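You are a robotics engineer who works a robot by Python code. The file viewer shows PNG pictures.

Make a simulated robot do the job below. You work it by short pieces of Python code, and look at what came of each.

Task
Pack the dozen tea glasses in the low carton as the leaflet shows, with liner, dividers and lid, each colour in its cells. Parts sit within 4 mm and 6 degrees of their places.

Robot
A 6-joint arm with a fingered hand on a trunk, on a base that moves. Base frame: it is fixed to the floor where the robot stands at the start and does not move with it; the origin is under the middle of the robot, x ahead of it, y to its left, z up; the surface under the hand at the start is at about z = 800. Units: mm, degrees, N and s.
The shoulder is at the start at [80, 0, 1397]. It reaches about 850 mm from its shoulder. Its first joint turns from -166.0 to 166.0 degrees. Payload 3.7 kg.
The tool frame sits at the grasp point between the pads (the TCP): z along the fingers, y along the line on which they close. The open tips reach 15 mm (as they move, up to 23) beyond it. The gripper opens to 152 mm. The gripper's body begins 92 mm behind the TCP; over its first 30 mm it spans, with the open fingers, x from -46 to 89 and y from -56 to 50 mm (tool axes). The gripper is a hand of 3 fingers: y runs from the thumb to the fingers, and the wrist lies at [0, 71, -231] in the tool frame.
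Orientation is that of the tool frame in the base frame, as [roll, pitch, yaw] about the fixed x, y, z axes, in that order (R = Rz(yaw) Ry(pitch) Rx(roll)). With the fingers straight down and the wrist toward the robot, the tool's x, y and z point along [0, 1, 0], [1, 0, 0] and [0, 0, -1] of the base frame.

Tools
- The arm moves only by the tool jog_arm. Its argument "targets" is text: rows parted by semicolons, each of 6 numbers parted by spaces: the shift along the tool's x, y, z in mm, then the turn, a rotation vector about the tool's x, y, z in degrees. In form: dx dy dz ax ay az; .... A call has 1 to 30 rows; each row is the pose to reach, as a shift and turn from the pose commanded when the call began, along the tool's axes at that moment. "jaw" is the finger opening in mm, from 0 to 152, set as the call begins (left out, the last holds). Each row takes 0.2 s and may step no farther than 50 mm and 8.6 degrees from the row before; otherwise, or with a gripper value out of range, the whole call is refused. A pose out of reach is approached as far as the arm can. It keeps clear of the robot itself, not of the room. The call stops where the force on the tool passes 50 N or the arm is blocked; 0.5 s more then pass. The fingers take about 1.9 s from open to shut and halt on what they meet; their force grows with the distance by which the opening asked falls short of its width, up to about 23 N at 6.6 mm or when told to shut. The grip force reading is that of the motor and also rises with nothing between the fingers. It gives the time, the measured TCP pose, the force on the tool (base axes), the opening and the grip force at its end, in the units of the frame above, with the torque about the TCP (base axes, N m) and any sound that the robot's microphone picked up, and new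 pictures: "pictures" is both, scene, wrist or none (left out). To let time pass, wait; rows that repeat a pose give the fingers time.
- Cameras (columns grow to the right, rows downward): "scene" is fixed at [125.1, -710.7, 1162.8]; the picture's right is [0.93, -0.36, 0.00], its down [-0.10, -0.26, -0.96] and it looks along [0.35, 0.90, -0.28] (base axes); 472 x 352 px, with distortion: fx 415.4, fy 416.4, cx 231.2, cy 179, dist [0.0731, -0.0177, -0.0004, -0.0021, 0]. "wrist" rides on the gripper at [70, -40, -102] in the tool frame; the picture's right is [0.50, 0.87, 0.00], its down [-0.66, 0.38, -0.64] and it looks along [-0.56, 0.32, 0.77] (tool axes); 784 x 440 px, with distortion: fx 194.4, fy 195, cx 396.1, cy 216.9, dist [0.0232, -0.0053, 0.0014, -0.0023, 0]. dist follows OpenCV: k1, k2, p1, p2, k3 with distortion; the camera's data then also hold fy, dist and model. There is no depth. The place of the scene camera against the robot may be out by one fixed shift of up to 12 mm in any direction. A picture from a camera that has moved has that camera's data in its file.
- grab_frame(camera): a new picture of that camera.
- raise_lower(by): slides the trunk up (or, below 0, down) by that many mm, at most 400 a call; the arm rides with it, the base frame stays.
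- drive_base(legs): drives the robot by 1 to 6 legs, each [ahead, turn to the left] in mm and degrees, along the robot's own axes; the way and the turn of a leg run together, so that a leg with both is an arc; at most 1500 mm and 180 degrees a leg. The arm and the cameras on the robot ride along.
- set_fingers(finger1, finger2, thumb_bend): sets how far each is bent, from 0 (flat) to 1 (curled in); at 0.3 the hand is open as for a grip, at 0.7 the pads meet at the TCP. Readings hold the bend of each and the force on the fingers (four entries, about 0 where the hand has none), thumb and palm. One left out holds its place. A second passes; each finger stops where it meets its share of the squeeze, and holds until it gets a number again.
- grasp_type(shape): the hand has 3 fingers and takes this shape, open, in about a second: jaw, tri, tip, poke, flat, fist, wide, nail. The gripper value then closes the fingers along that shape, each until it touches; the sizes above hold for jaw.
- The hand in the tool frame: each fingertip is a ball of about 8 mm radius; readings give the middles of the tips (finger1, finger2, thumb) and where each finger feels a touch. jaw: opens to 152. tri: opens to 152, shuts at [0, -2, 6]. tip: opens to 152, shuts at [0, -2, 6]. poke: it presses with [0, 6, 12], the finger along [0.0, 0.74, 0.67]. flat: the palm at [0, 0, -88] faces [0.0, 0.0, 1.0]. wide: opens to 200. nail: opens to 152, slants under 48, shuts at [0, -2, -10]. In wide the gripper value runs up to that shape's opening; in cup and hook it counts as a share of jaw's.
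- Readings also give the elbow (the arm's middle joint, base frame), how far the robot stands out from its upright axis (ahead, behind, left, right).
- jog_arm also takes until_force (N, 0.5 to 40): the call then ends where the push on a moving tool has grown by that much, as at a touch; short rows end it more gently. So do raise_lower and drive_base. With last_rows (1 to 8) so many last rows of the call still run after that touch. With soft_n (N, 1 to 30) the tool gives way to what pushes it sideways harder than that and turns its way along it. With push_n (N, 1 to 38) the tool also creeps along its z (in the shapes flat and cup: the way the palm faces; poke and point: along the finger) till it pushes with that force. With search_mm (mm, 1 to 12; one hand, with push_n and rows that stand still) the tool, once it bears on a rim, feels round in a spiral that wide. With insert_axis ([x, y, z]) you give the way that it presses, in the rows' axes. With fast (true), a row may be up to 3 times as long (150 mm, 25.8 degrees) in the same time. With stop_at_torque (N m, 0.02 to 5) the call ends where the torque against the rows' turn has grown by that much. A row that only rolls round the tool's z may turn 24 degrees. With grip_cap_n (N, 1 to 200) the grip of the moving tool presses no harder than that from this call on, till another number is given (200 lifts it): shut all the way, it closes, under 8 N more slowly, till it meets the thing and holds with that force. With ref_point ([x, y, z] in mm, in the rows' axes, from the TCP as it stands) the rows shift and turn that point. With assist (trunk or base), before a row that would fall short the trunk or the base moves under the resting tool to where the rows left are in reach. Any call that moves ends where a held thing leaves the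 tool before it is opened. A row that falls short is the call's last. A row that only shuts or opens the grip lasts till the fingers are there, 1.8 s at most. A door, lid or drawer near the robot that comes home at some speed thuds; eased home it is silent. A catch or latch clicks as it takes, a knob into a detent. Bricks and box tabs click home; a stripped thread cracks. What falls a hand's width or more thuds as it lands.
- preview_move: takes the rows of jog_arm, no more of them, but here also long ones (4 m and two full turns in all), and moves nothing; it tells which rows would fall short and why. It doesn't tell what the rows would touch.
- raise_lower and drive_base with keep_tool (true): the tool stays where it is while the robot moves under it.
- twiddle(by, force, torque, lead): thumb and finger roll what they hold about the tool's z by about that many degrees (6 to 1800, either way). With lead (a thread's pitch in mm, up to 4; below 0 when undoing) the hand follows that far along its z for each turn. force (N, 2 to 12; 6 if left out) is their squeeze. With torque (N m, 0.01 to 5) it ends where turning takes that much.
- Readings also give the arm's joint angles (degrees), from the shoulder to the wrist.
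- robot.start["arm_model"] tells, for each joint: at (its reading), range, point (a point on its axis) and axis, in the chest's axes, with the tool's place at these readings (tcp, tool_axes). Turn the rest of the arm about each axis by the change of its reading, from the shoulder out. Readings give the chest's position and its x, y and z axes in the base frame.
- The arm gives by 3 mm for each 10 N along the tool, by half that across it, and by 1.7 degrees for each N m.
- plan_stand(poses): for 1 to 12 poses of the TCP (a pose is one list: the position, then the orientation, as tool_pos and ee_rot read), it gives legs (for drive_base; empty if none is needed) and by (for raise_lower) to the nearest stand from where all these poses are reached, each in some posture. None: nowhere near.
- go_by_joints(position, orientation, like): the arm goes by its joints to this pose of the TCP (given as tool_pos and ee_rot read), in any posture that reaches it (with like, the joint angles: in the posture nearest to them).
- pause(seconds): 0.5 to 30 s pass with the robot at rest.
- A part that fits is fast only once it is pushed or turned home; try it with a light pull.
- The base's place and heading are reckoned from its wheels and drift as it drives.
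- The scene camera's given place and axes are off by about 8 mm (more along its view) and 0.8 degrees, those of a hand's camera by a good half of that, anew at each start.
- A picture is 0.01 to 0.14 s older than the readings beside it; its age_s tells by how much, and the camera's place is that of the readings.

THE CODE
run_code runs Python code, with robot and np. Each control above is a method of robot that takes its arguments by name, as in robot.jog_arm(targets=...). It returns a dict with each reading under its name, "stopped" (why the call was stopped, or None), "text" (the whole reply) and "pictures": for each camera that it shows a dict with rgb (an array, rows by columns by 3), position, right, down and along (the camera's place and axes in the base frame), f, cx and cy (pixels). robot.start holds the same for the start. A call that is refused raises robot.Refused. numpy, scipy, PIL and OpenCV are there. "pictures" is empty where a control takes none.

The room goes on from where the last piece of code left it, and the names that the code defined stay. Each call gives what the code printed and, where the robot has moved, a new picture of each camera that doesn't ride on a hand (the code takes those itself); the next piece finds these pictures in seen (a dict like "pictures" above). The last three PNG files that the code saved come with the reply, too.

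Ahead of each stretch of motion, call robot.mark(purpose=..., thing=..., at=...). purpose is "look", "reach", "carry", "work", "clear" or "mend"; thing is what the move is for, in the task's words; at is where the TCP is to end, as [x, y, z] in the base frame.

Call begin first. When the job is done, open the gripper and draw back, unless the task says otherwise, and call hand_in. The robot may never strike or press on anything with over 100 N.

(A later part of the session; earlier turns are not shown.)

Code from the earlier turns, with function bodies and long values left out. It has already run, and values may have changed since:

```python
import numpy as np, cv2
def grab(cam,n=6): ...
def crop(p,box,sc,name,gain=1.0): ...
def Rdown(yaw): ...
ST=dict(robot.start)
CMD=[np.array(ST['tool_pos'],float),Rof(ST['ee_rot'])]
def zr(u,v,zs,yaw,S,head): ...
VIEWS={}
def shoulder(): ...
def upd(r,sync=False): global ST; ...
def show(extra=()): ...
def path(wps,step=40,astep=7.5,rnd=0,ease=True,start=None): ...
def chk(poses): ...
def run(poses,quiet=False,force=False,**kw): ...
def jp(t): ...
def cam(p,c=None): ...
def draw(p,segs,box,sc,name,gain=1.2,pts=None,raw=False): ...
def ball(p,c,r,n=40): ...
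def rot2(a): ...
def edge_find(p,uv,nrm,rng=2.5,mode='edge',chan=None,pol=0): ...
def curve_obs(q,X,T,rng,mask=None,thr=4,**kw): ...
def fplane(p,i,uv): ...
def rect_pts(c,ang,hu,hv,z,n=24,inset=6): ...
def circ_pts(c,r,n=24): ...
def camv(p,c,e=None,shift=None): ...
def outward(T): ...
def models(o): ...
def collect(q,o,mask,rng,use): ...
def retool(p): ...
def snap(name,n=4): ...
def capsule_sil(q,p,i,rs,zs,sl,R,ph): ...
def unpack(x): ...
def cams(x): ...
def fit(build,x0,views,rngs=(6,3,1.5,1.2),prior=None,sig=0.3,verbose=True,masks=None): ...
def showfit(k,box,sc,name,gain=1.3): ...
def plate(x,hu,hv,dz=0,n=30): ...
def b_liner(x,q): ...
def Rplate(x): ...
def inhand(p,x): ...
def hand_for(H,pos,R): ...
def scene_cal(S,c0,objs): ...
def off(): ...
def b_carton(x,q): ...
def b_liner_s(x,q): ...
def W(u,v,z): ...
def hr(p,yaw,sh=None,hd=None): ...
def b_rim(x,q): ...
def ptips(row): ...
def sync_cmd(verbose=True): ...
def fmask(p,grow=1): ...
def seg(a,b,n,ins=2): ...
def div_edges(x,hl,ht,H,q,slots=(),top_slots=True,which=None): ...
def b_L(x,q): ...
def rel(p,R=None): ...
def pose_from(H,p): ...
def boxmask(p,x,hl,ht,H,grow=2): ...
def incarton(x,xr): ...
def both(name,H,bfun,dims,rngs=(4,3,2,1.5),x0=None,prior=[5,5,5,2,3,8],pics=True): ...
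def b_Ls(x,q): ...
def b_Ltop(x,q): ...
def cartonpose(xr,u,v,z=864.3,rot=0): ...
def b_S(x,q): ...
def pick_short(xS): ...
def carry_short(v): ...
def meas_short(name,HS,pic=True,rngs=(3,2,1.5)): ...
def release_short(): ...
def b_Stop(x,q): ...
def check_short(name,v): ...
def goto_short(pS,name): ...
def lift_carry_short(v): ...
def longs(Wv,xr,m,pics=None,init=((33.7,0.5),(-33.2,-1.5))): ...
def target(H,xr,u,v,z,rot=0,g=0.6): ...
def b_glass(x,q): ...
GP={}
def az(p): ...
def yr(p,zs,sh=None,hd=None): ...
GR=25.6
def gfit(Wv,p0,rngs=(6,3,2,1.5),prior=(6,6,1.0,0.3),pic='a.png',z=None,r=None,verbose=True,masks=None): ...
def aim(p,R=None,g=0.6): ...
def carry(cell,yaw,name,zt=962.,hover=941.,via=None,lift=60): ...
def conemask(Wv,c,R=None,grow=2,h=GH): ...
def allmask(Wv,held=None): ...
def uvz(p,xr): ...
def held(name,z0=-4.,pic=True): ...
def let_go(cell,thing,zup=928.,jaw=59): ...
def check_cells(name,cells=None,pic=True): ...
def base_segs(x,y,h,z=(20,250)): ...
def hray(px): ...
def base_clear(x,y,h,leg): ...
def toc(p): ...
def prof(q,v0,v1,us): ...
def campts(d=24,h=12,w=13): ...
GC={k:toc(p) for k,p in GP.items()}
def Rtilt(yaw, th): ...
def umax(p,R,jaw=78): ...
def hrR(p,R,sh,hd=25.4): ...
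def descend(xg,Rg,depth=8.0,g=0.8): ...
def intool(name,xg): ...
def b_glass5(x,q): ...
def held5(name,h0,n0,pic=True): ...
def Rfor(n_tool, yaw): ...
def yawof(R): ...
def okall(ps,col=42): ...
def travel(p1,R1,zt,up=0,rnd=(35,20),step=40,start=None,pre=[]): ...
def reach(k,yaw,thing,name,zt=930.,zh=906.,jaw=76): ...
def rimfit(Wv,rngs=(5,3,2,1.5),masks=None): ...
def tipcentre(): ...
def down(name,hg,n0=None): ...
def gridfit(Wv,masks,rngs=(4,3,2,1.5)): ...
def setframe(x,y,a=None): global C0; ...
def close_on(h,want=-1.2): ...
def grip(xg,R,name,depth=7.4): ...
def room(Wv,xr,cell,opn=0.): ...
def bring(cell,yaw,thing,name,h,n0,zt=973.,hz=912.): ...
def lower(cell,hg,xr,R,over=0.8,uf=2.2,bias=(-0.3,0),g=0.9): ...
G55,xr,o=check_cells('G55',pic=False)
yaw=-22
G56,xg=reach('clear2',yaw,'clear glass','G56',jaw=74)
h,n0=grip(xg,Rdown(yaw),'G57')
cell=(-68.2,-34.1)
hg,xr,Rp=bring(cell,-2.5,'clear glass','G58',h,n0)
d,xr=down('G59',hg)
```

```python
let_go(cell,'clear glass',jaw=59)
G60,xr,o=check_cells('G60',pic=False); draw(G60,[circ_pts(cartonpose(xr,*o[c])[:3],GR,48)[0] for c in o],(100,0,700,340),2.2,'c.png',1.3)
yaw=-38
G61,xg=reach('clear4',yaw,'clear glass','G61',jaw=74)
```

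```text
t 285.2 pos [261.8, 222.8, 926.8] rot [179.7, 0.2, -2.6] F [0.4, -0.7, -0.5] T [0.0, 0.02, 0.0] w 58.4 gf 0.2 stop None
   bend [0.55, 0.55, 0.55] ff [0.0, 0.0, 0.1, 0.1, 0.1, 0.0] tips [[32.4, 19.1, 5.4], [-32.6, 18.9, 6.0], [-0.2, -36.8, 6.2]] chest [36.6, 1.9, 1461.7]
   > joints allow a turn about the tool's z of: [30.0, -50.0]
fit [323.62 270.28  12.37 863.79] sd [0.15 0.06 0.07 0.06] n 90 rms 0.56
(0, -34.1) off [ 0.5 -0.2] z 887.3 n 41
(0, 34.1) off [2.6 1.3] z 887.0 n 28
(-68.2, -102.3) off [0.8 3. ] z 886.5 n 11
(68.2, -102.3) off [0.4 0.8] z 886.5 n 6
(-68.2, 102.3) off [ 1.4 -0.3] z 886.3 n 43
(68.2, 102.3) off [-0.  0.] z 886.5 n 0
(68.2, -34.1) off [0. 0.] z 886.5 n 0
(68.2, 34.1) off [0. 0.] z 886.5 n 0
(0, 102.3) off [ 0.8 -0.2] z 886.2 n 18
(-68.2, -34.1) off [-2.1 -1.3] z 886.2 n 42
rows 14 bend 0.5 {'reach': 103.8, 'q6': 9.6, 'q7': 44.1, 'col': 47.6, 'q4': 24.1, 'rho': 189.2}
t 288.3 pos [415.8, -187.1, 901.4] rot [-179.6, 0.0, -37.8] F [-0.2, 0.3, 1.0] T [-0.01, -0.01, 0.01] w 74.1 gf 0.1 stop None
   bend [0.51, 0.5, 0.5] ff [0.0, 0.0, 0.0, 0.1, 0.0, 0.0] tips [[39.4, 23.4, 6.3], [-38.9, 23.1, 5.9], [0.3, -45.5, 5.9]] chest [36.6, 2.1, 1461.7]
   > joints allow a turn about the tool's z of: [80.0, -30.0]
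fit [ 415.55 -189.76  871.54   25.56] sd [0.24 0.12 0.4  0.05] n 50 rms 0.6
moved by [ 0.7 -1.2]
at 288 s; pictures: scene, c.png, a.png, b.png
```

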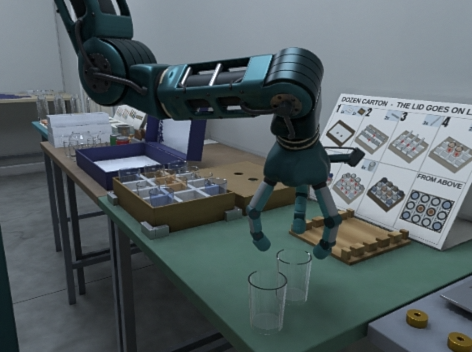

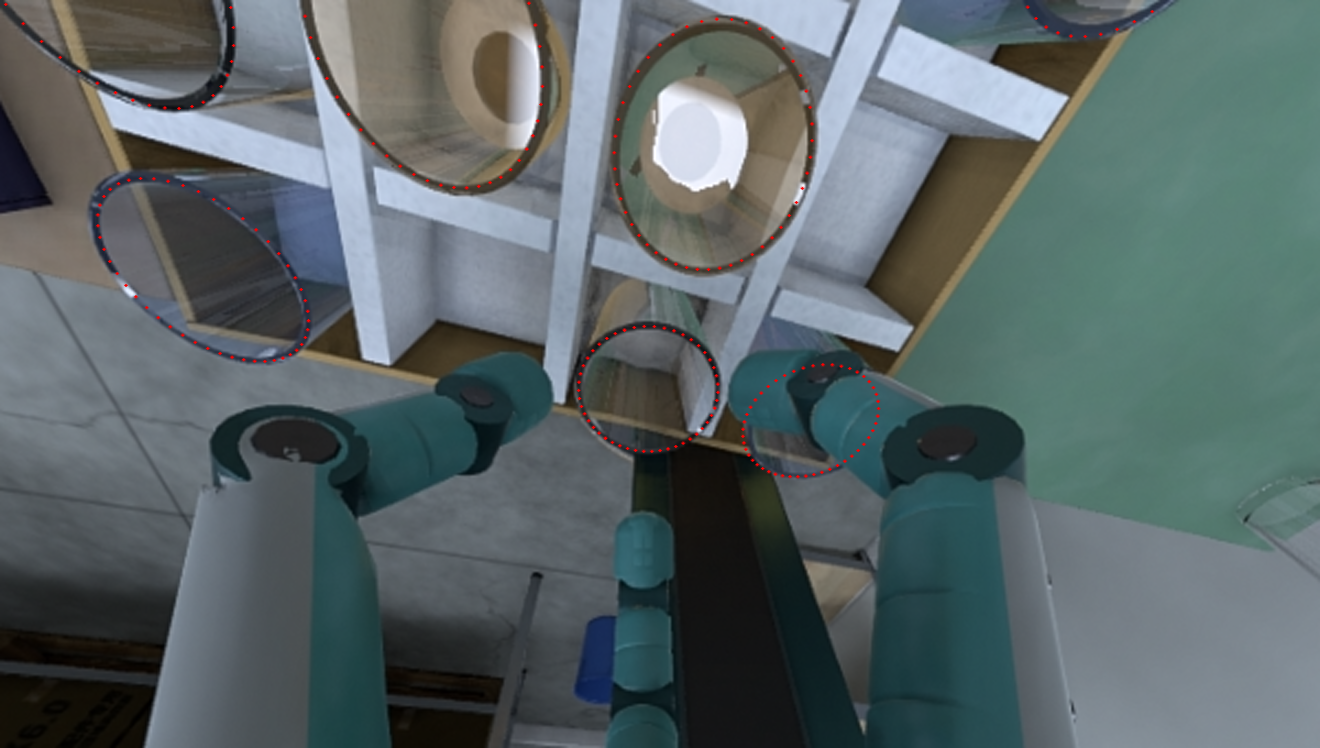

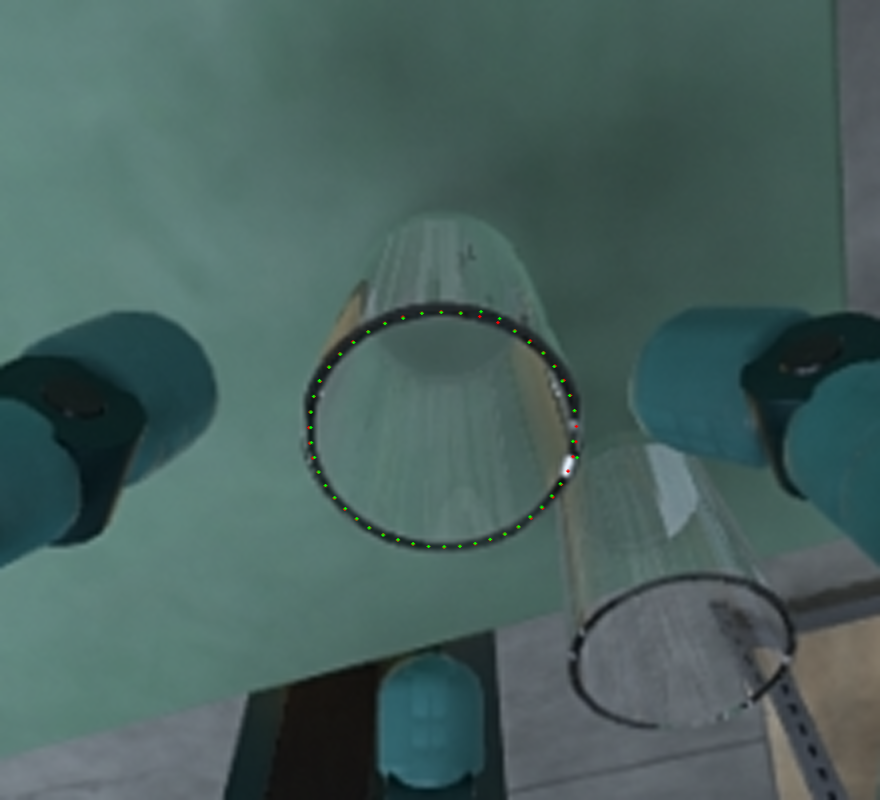

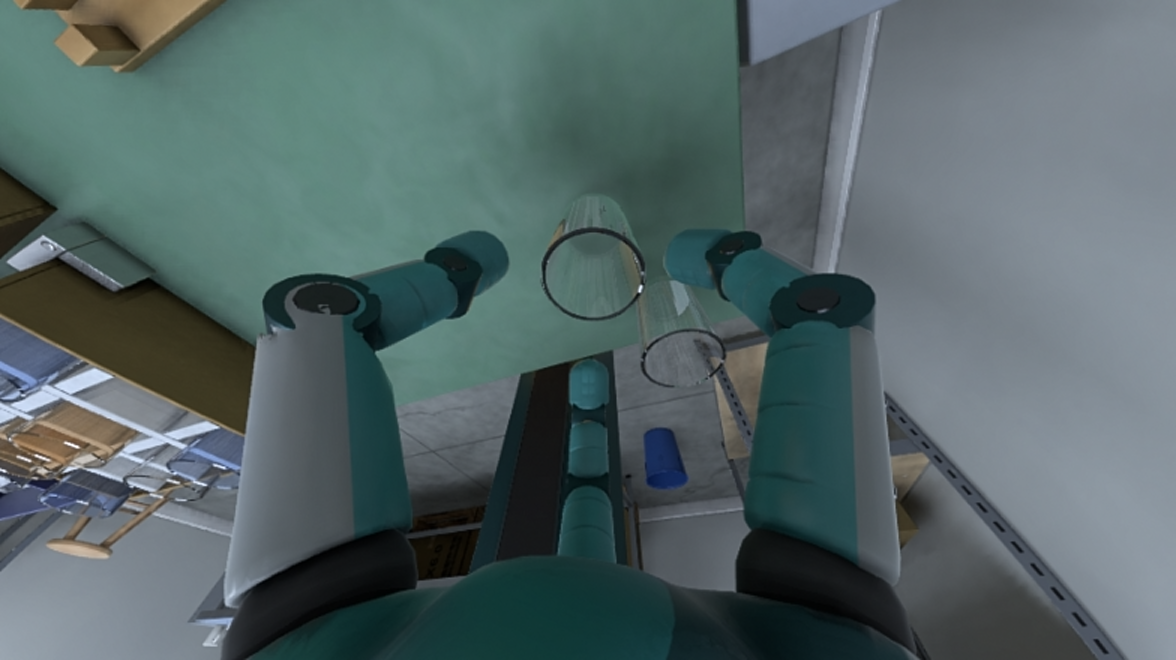

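```python
CMD[0]=CMD[0]+0.5*(np.array(ST['tool_pos'])-CMD[0])
h,n0=grip(xg,Rdown(yaw),'G62')
cell=(-68.2,34.1)
hg,xr,Rp=bring(cell,-17.6,'clear glass','G63',h,n0)
```

```text
t 289.6 pos [415.8, -190.5, 873.0] rot [-179.9, -0.2, -37.9] F [-0.6, 0.4, 0.1] T [-0.01, -0.01, 0.0] w 74.1 gf 0.1 stop None
   bend [0.51, 0.5, 0.5] ff [0.0, 0.0, 0.0, 0.1, 0.0, 0.0] tips [[39.4, 23.4, 6.3], [-38.9, 23.1, 5.9], [0.3, -45.5, 5.9]] chest [36.6, 1.7, 1461.7]
   > joints allow a turn about the tool's z of: [80.0, -50.0]
rim [ 415.2 -189.5  871.5] in tool [-1.1  -0.47  1.46]
t 290.5 pos [416.6, -191.3, 870.4] rot [-180.0, -0.2, -37.9] F [-0.1, -0.4, 0.2] T [-0.01, 0.02, 0.0] w 51.5 gf 8.0 stop None
   bend [0.58, 0.57, 0.56] ff [3.9, 4.7, 0.0, 0.0, 4.3, 0.0] tips [[27.6, 15.7, 4.9], [-27.4, 16.0, 6.2], [0.1, -33.1, 5.7]] chest [36.8, 1.6, 1461.6]
   > touch: [[23.4, 11.6, 5.0], [-23.7, 11.7, 5.6], [0.1, -25.8, 5.1]]
   > joints allow a turn about the tool's z of: [80.0, -50.0]
held [ 1.04 -0.45 -2.84] [ 0.01 -0.9 ] -2.5219982896685895
rows 19 bend 0.5 {'reach': 85.6, 'q6': 4.1, 'q7': 6.0, 'col': 77.4, 'q4': 18.2, 'rho': 207.5}
t 295.8 pos [247.7, 292.2, 910.7] rot [-179.9, -0.4, -17.6] F [0.9, -0.1, -1.0] T [-0.03, 0.05, 0.02] w 51.6 gf 8.6 stop None
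   bend [0.58, 0.58, 0.56] ff [5.2, 5.2, 0.0, 0.0, 5.8, 0.0] tips [[26.3, 15.6, 5.5], [-27.8, 16.0, 4.8], [0.1, -32.5, 4.9]] chest [36.7, 1.8, 1461.7]
   > touch: [[21.9, 11.9, 4.8], [-23.4, 11.7, 4.7], [0.9, -27.3, 4.8]]
   > joints allow a turn about the tool's z of: [0.0, -90.0]
fit [322.88 271.84  12.44 863.53] sd [0.27 0.09 0.09 0.05] n 69 rms 0.68
rim in carton [-68.26  36.39 913.7 ]
in tool [ 0.6  -0.83 -2.52] [ 0.68 -0.98 -2.5 ] off [0.09 2.39] cmd-read [ 1.32 -2.63 -1.22]
at 296 s; pictures: scene, a.png
```

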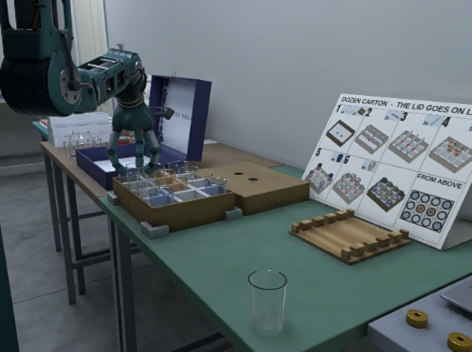

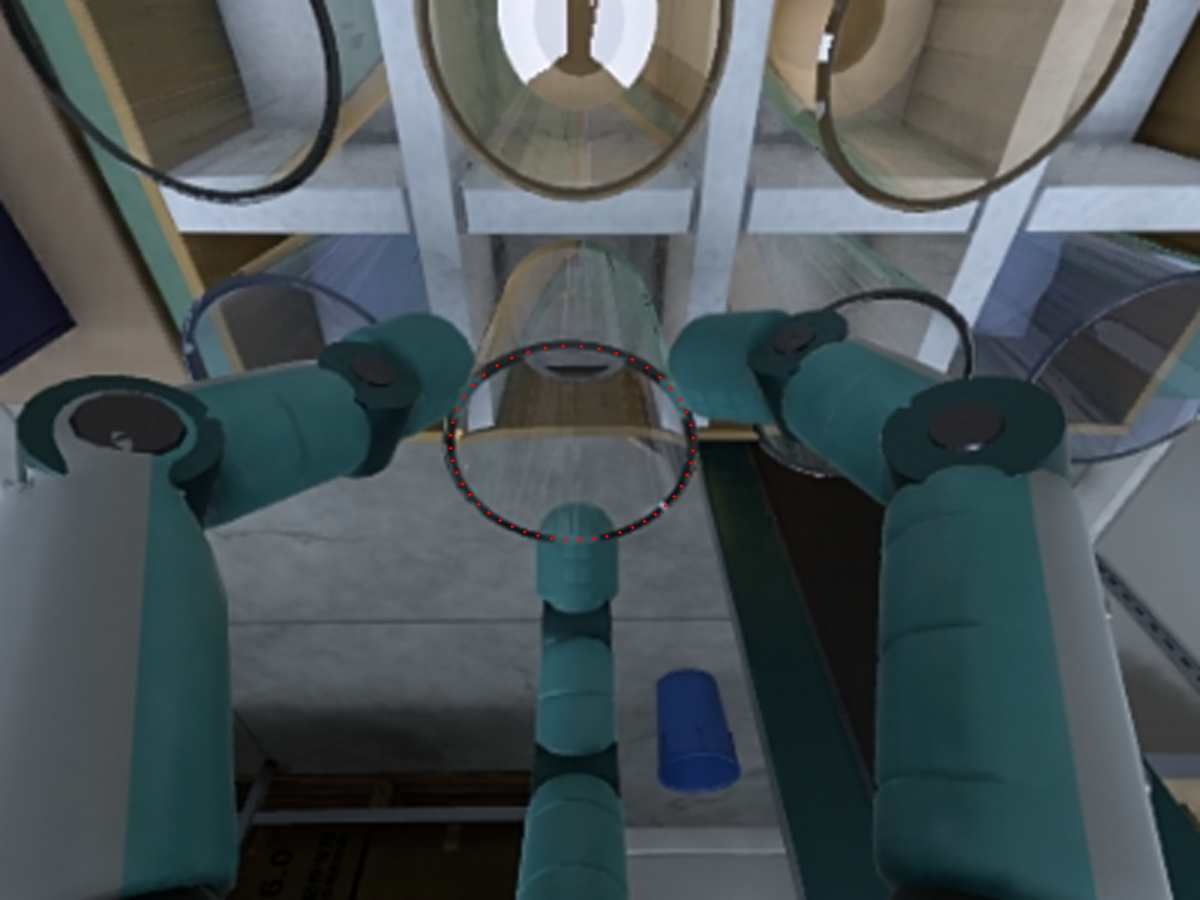

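```python
Rp=Rfor(n0,-18.6)
lower(cell,hg,xr,Rp,bias=(0.3,-0.6),g=0.8)
d,xr=down('G64',hg); print('off',d[:2]-cell); room(VIEWS['G64'],xr,cell,3.5)
```

```text
t 297.8 pos [249.4, 288.3, 883.7] rot [-179.9, -0.4, -18.4] F [0.3, -0.3, -0.5] T [-0.01, 0.04, 0.0] w 50.8 gf 7.4 stop stopped in row 6: the force on the tool changed by as much as was asked; the commanded pose now lies on the row's line, as far along as the tool got
   bend [0.58, 0.58, 0.57] ff [4.8, 5.7, 0.0, 0.0, 6.2, 0.1] tips [[28.1, 15.4, 4.5], [-28.4, 15.9, 6.6], [0.1, -32.5, 4.9]] chest [36.7, 2.0, 1461.7]
   > touch: [[23.3, 11.8, 5.5], [-22.3, 10.9, 5.4], [0.5, -25.6, 5.0]]
   > joints allow a turn about the tool's z of: [0.0, -100.0]
   > stopped in row 6: the force on the tool changed by as much as was asked; the commanded pose now lies on the row's line, as far along as the tool got
fit [322.94 270.71  12.46 863.56] sd [0.12 0.08 0.08 0.04] n 79 rms 0.91
rim in carton [-67.1   33.45 886.67]
off [ 1.1  -0.65]
(0, 34.1) off [2.  0.7] z 885.1 n 33 axis-to-rim [35.9 79.7 32.7]
(-68.2, 102.3) off [1.2 0.5] z 885.7 n 17 axis-to-rim [75.8 52.4 11.1]
(-68.2, -34.1) off [-1.1 -0.6] z 886.4 n 11 axis-to-rim [ 9.8 50.6 74.3]
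at 298 s; pictures: scene, a.png
```

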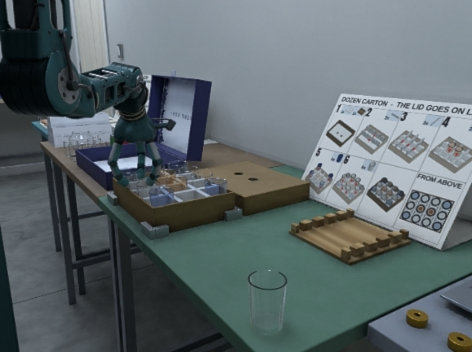

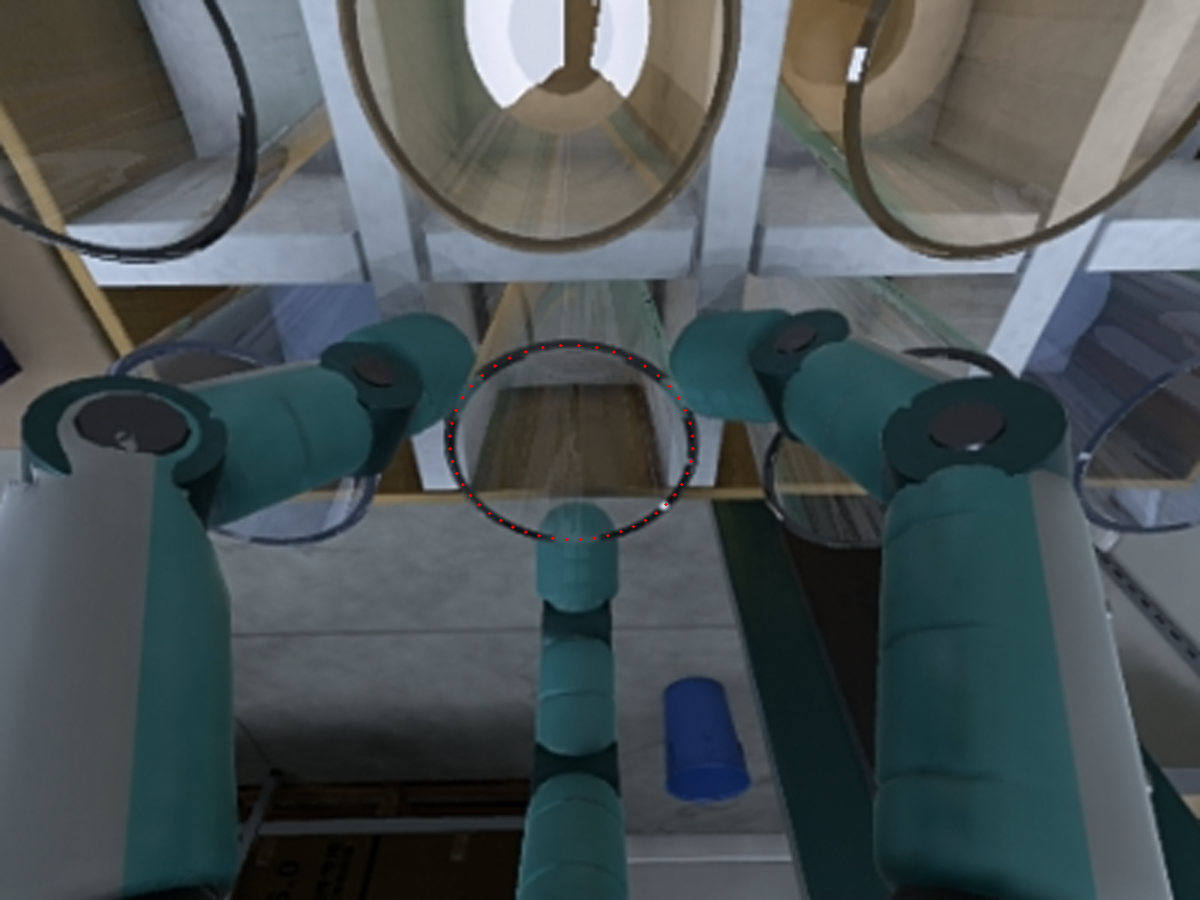

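```python
let_go(cell,'clear glass',jaw=57.5)
G65,xr,o=check_cells('G65',pic=False); draw(G65,[circ_pts(cartonpose(xr,*o[c])[:3],GR,48)[0] for c in o],(100,0,700,340),2.2,'c.png',1.3)
yaw=-54
G66,xg=reach('clear5',yaw,'clear glass','G66',jaw=74)
```

```text
t 299.8 pos [248.7, 286.4, 930.1] rot [-179.8, -0.4, -18.4] F [0.4, 0.2, 0.7] T [-0.01, -0.03, -0.01] w 56.5 gf 0.1 stop None
   bend [0.55, 0.55, 0.55] ff [0.0, 0.1, 0.0, 0.1, 0.0, 0.1] tips [[32.6, 19.5, 5.8], [-31.0, 18.0, 5.7], [-0.2, -36.0, 6.3]] chest [36.5, 1.8, 1461.7]
   > joints allow a turn about the tool's z of: [0.0, -80.0]
fit [323.78 270.38  12.5  864.24] sd [2.93 0.65 0.08 0.05] n 67 rms 0.57
(0, -34.1) off [-0.4 -0.7] z 887.6 n 48
(0, 34.1) off [1.  0.7] z 884.7 n 45
(-68.2, -102.3) off [0.8 1.4] z 887.0 n 29
(68.2, -102.3) off [ 0. -0.] z 886.5 n 0
(-68.2, 102.3) off [ 1.4 -0.6] z 886.4 n 15
(68.2, 102.3) off [0. 0.] z 886.5 n 0
(68.2, -34.1) off [-0.  0.] z 886.5 n 0
(68.2, 34.1) off [-0. -0.] z 886.5 n 0
(0, 102.3) off [0.1 0.9] z 885.2 n 46
(-68.2, -34.1) off [-2.9 -0.6] z 886.5 n 16
(-68.2, 34.1) off [-0.4 -1.4] z 886.2 n 46
rows 17 bend 0.5 {'reach': 119.5, 'q6': 10.8, 'q7': 9.7, 'col': 51.6, 'q4': 24.4, 'rho': 193.1}
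t 303.9 pos [345.7, -238.1, 903.6] rot [179.9, 0.3, -54.1] F [-0.4, 0.0, 0.4] T [0.01, -0.01, 0.01] w 72.9 gf 0.1 stop None
   bend [0.51, 0.51, 0.51] ff [0.0, 0.0, 0.0, 0.0, 0.0, 0.1] tips [[38.6, 23.3, 6.2], [-39.2, 22.6, 5.6], [0.5, -45.7, 5.8]] chest [36.6, 1.4, 1461.7]
   > joints allow a turn about the tool's z of: [80.0, -20.0]
fit [ 347.89 -238.16  871.36   25.56] sd [0.22 0.14 0.43 0.05] n 44 rms 0.72
moved by [ 1.  -0.8]
at 304 s; pictures: scene, c.png, a.png, b.png
```

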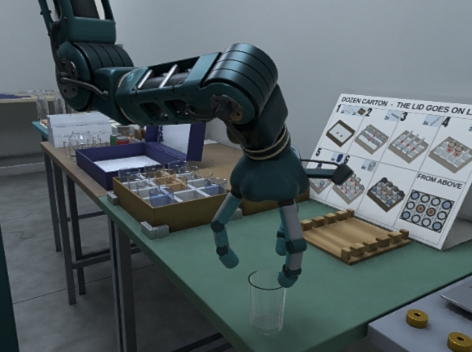

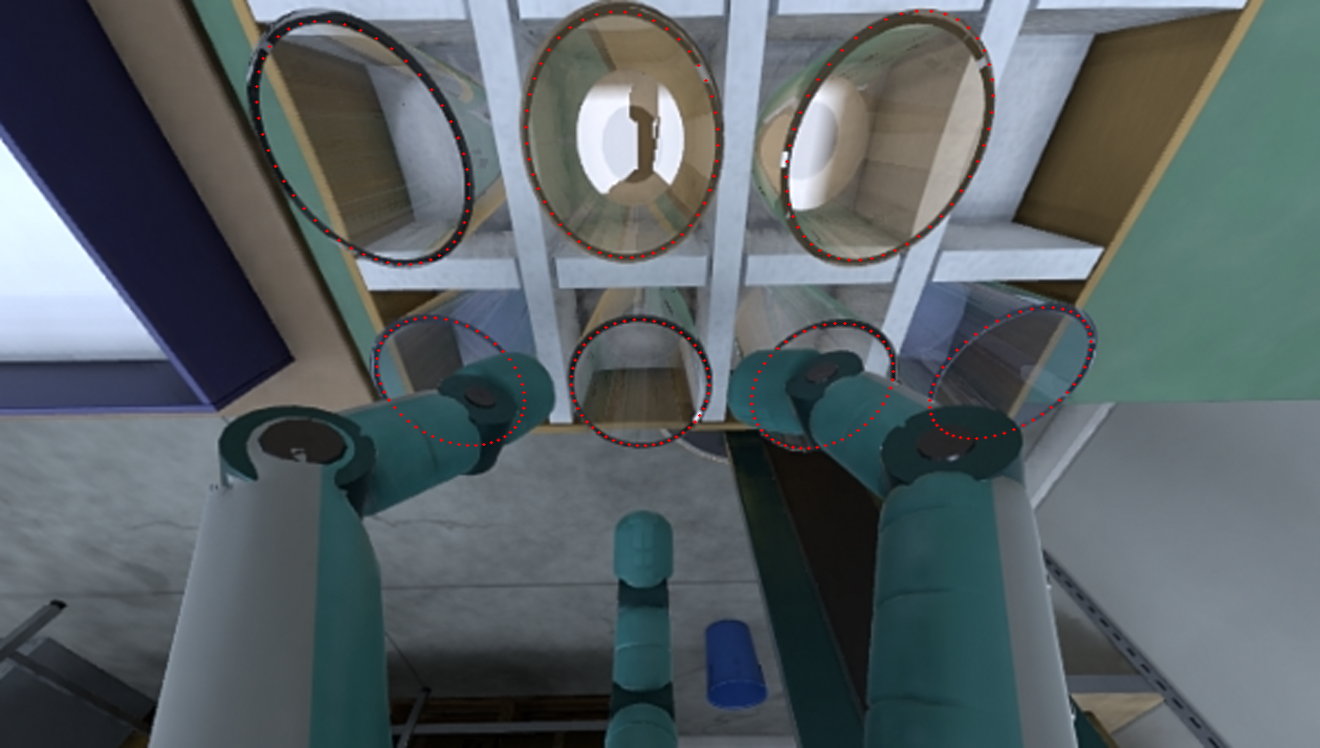

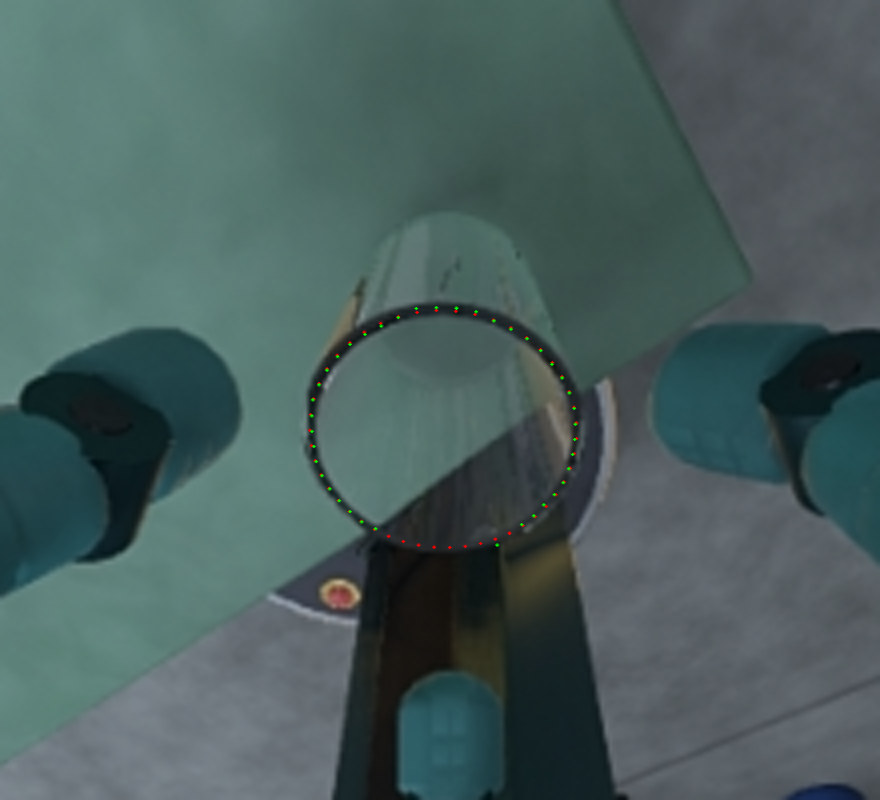

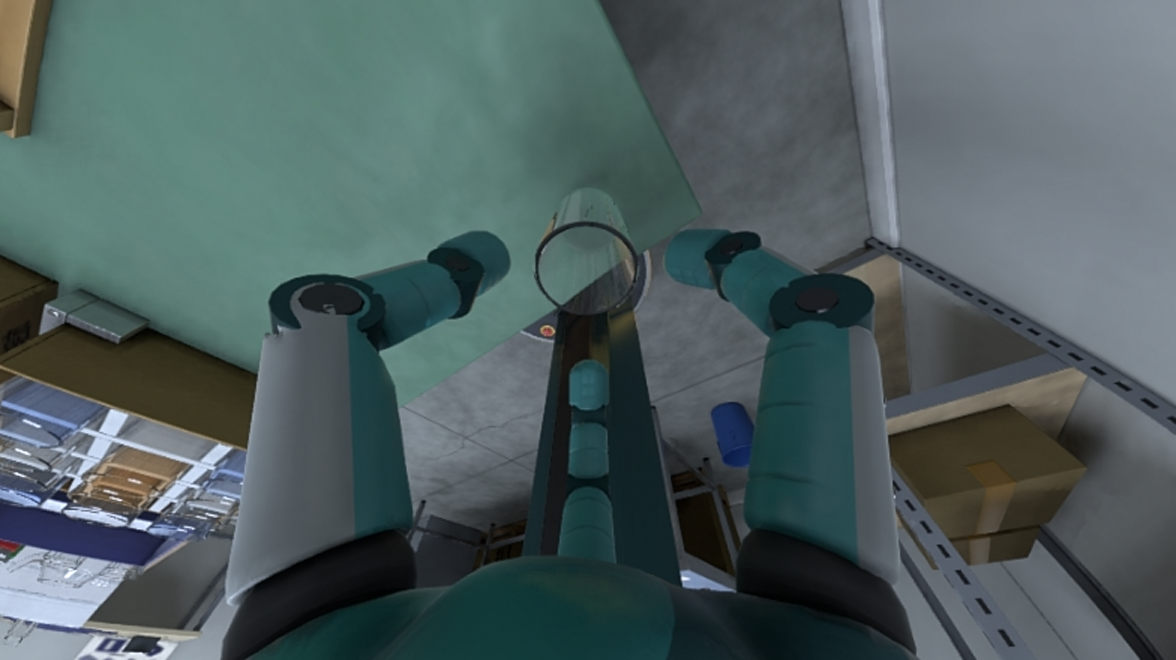

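```python
CMD[0]=CMD[0]+0.4*(np.array(ST['tool_pos'])-CMD[0])
h,n0=grip(xg,Rdown(yaw),'G67',depth=7.8)
cell=(0,-102.3)
hg,xr,Rp=bring(cell,-47.6,'clear glass','G68',h,n0)
```

```text
t 305.0 pos [348.3, -238.5, 872.3] rot [-179.7, 0.0, -54.2] F [-0.1, -0.8, -0.6] T [-0.03, -0.03, -0.02] w 72.9 gf 0.1 stop None
   bend [0.51, 0.51, 0.51] ff [0.1, 0.0, 0.1, 0.0, 0.0, 0.1] tips [[38.6, 23.3, 6.2], [-39.2, 22.6, 5.6], [0.5, -45.7, 5.8]] chest [36.7, 1.5, 1461.7]
   > joints allow a turn about the tool's z of: [80.0, -40.0]
rim [ 348.4 -238.2  873. ] in tool [-0.21 -0.23 -0.74]
t 306.4 pos [348.2, -238.2, 872.1] rot [-179.7, 0.0, -54.2] F [1.0, 0.3, -0.5] T [0.0, 0.02, 0.05] w 47.5 gf 8.0 stop None
   bend [0.57, 0.57, 0.58] ff [7.6, 6.8, 0.0, 0.0, 7.8, 0.0] tips [[28.1, 16.4, 5.4], [-28.8, 17.0, 6.3], [-0.8, -30.1, 5.3]] chest [36.7, 1.6, 1461.7]
   > mean force: [-0.06, -0.12, 0.48]
   > touch: [[23.0, 12.9, 6.5], [-22.7, 15.1, 5.1], [-0.2, -25.1, 5.3]]
   > joints allow a turn about the tool's z of: [80.0, -40.0]
held [ 0.3   1.36 -1.19] [-0.51  1.95] -0.8439014286807858
rows 16 bend 0 {'reach': 101.7, 'q6': 4.5, 'q7': 8.1, 'col': 57.0, 'q4': 14.7, 'rho': 184.5}
t 311.1 pos [347.3, 171.5, 911.2] rot [-179.5, 0.1, -47.6] F [-0.9, 0.2, -1.2] T [0.03, 0.03, 0.02] w 47.5 gf 8.2 stop None
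   bend [0.57, 0.57, 0.58] ff [7.4, 6.6, 0.0, 0.1, 6.5, 0.0] tips [[28.1, 16.4, 5.4], [-29.1, 15.6, 5.6], [-0.7, -31.3, 5.7]] chest [36.6, 1.8, 1461.7]
   > touch: [[23.6, 12.5, 5.4], [-23.1, 15.0, 4.6], [0.8, -23.7, 5.7]]
   > joints allow a turn about the tool's z of: [0.0, -80.0]
fit [323.62 269.38  12.37 863.55] sd [0.05 0.04 0.01 0.23] n 158 rms 0.75
rim in carton [   0.67 -101.42  912.48]
in tool [-0.13  1.52 -0.84] [-0.15  1.39 -0.75] off [0.77 0.97] cmd-read [-0.7   0.77 -0.04]
at 311 s; pictures: scene, a.png
```

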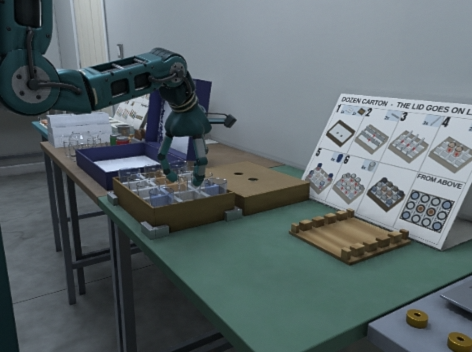

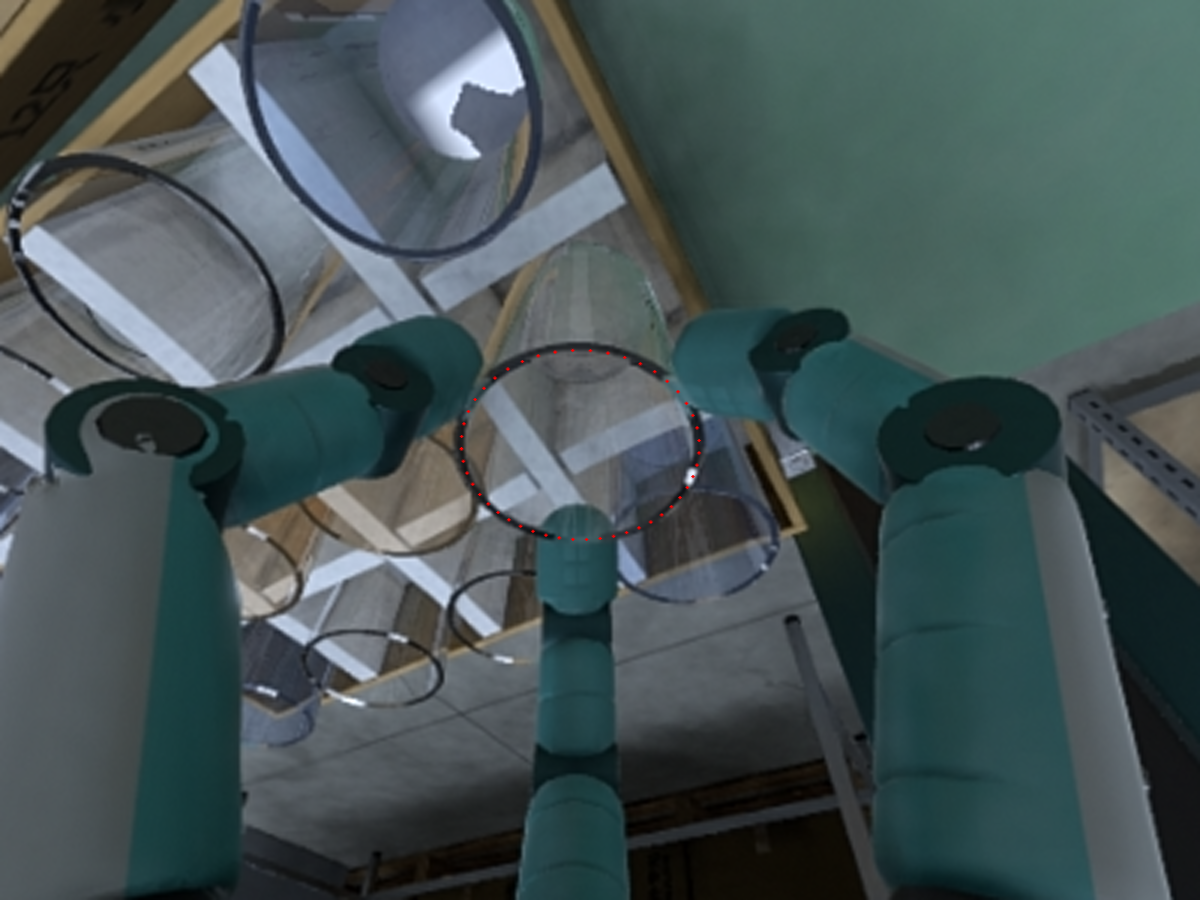

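```python
lower(cell,hg,xr,Rp,bias=(0.0,0.3),g=0.8,over=0.5)
d,xr=down('G69',hg); print('off',d[:2]-cell); room(VIEWS['G69'],xr,cell,4.5)
```

```text
t 312.8 pos [346.7, 170.6, 885.5] rot [-179.5, 0.1, -47.6] F [-0.2, 0.0, -0.9] T [-0.02, 0.02, -0.02] w 47.7 gf 8.5 stop None
   bend [0.57, 0.57, 0.58] ff [7.3, 6.1, 0.0, 0.0, 6.6, 0.0] tips [[28.1, 16.4, 5.4], [-29.7, 16.7, 4.9], [-0.7, -31.3, 5.7]] chest [36.7, 1.9, 1461.7]
   > touch: [[23.5, 13.0, 5.9], [-23.7, 15.4, 5.5], [1.5, -25.3, 6.1]]
   > joints allow a turn about the tool's z of: [0.0, -90.0]
fit [323.9  269.61  12.36 863.78] sd [0.05 0.04 0.01 0.19] n 153 rms 0.69
rim in carton [  -0.31 -102.25  886.55]
off [-0.31  0.05]
(0, -34.1) off [-0.1 -1.1] z 886.3 n 25 axis-to-rim [77.  30.9 31.9]
(-68.2, -102.3) off [ 2.4 -0.1] z 886.5 n 31 axis-to-rim [49.9  9.  73.3]
(68.2, -102.3) off [1.  1.2] z 886.0 n 44 axis-to-rim [51.4 76.8 10.3]
at 313 s; pictures: scene, a.png
```

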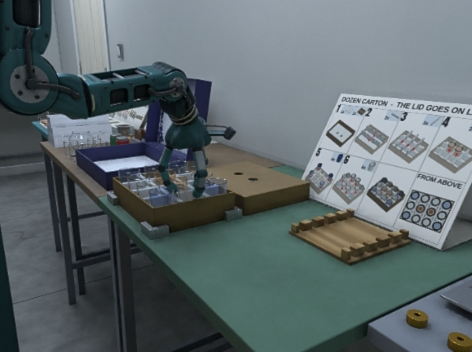

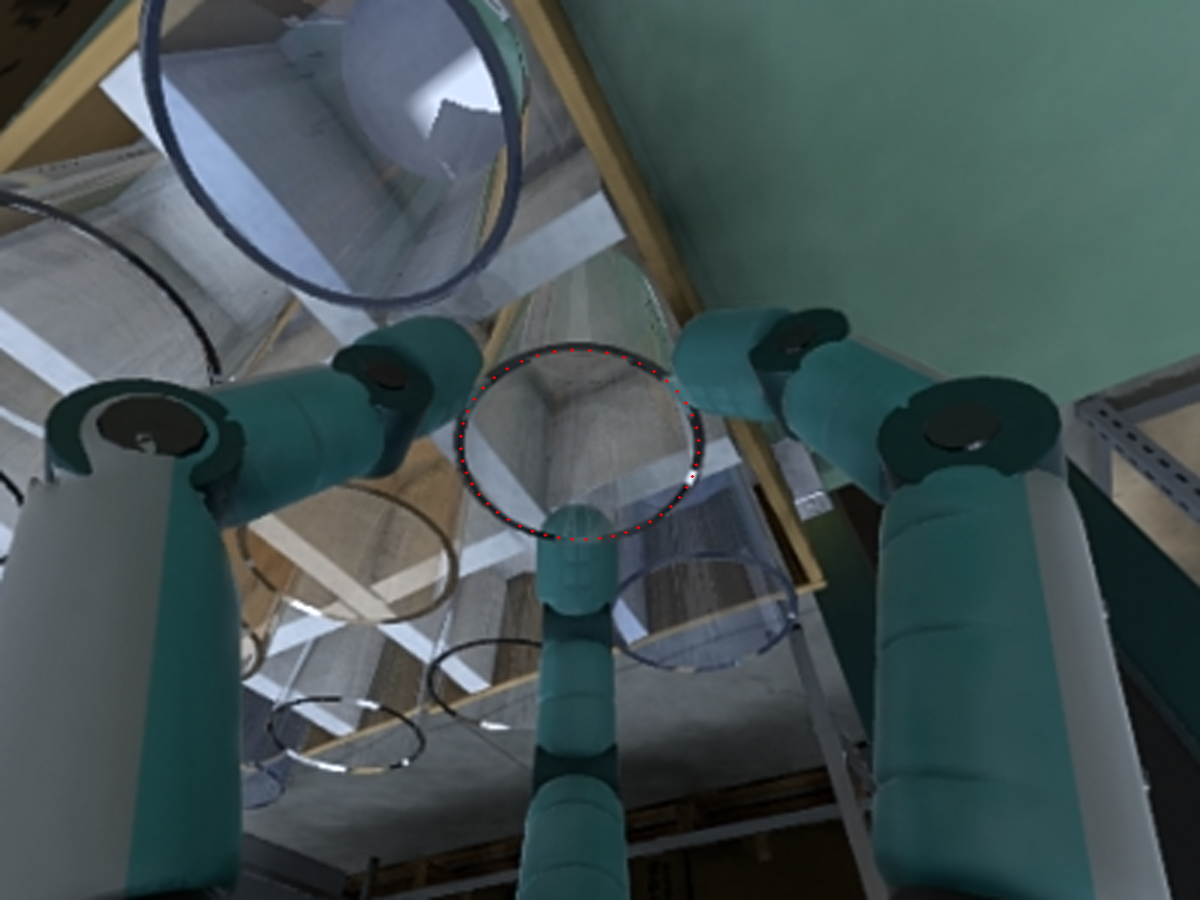

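```python
let_go(cell,'clear glass',jaw=57,zup=935.)
G70,xr,o=check_cells('G70')
S=grab('scene',8); crop(S,(100,140,330,250),6,'a.png',1.3)
```

```text
t 315.0 pos [347.0, 169.6, 936.1] rot [-179.4, 0.0, -47.6] F [0.2, -0.7, 0.3] T [0.04, 0.0, 0.01] w 55.6 gf 0.0 stop None
   bend [0.55, 0.55, 0.55] ff [0.0, 0.0, 0.1, 0.1, 0.1, 0.1] tips [[32.1, 17.6, 6.4], [-31.8, 19.5, 7.0], [-0.1, -35.8, 5.7]] chest [36.5, 1.8, 1461.7]
   > joints allow a turn about the tool's z of: [0.0, -80.0]
fit [324.12 270.31  12.37 864.13] sd [0.06 0.05 0.02 0.32] n 170 rms 0.79
(0, -34.1) off [-0.4 -0.9] z 886.7 n 25
(0, 34.1) off [2.  0.5] z 886.5 n 17
(-68.2, -102.3) off [2.2 0.1] z 886.8 n 35
(68.2, -102.3) off [0.5 1. ] z 885.4 n 47
(-68.2, 102.3) off [ 1.8 -0.3] z 886.4 n 20
(68.2, 102.3) off [1.5 1.7] z 887.5 n 33
(68.2, -34.1) off [1.5 0.7] z 887.2 n 35
(68.2, 34.1) off [-0.5  0.1] z 886.5 n 24
(0, 102.3) off [0. 0.] z 886.5 n 0
(-68.2, -34.1) off [-1.8 -1.5] z 886.6 n 25
(-68.2, 34.1) off [ 0.8 -1.8] z 886.6 n 38
(0, -102.3) off [-0.1  0.4] z 886.4 n 48
at 315 s; pictures: scene, b.png, a.png
```

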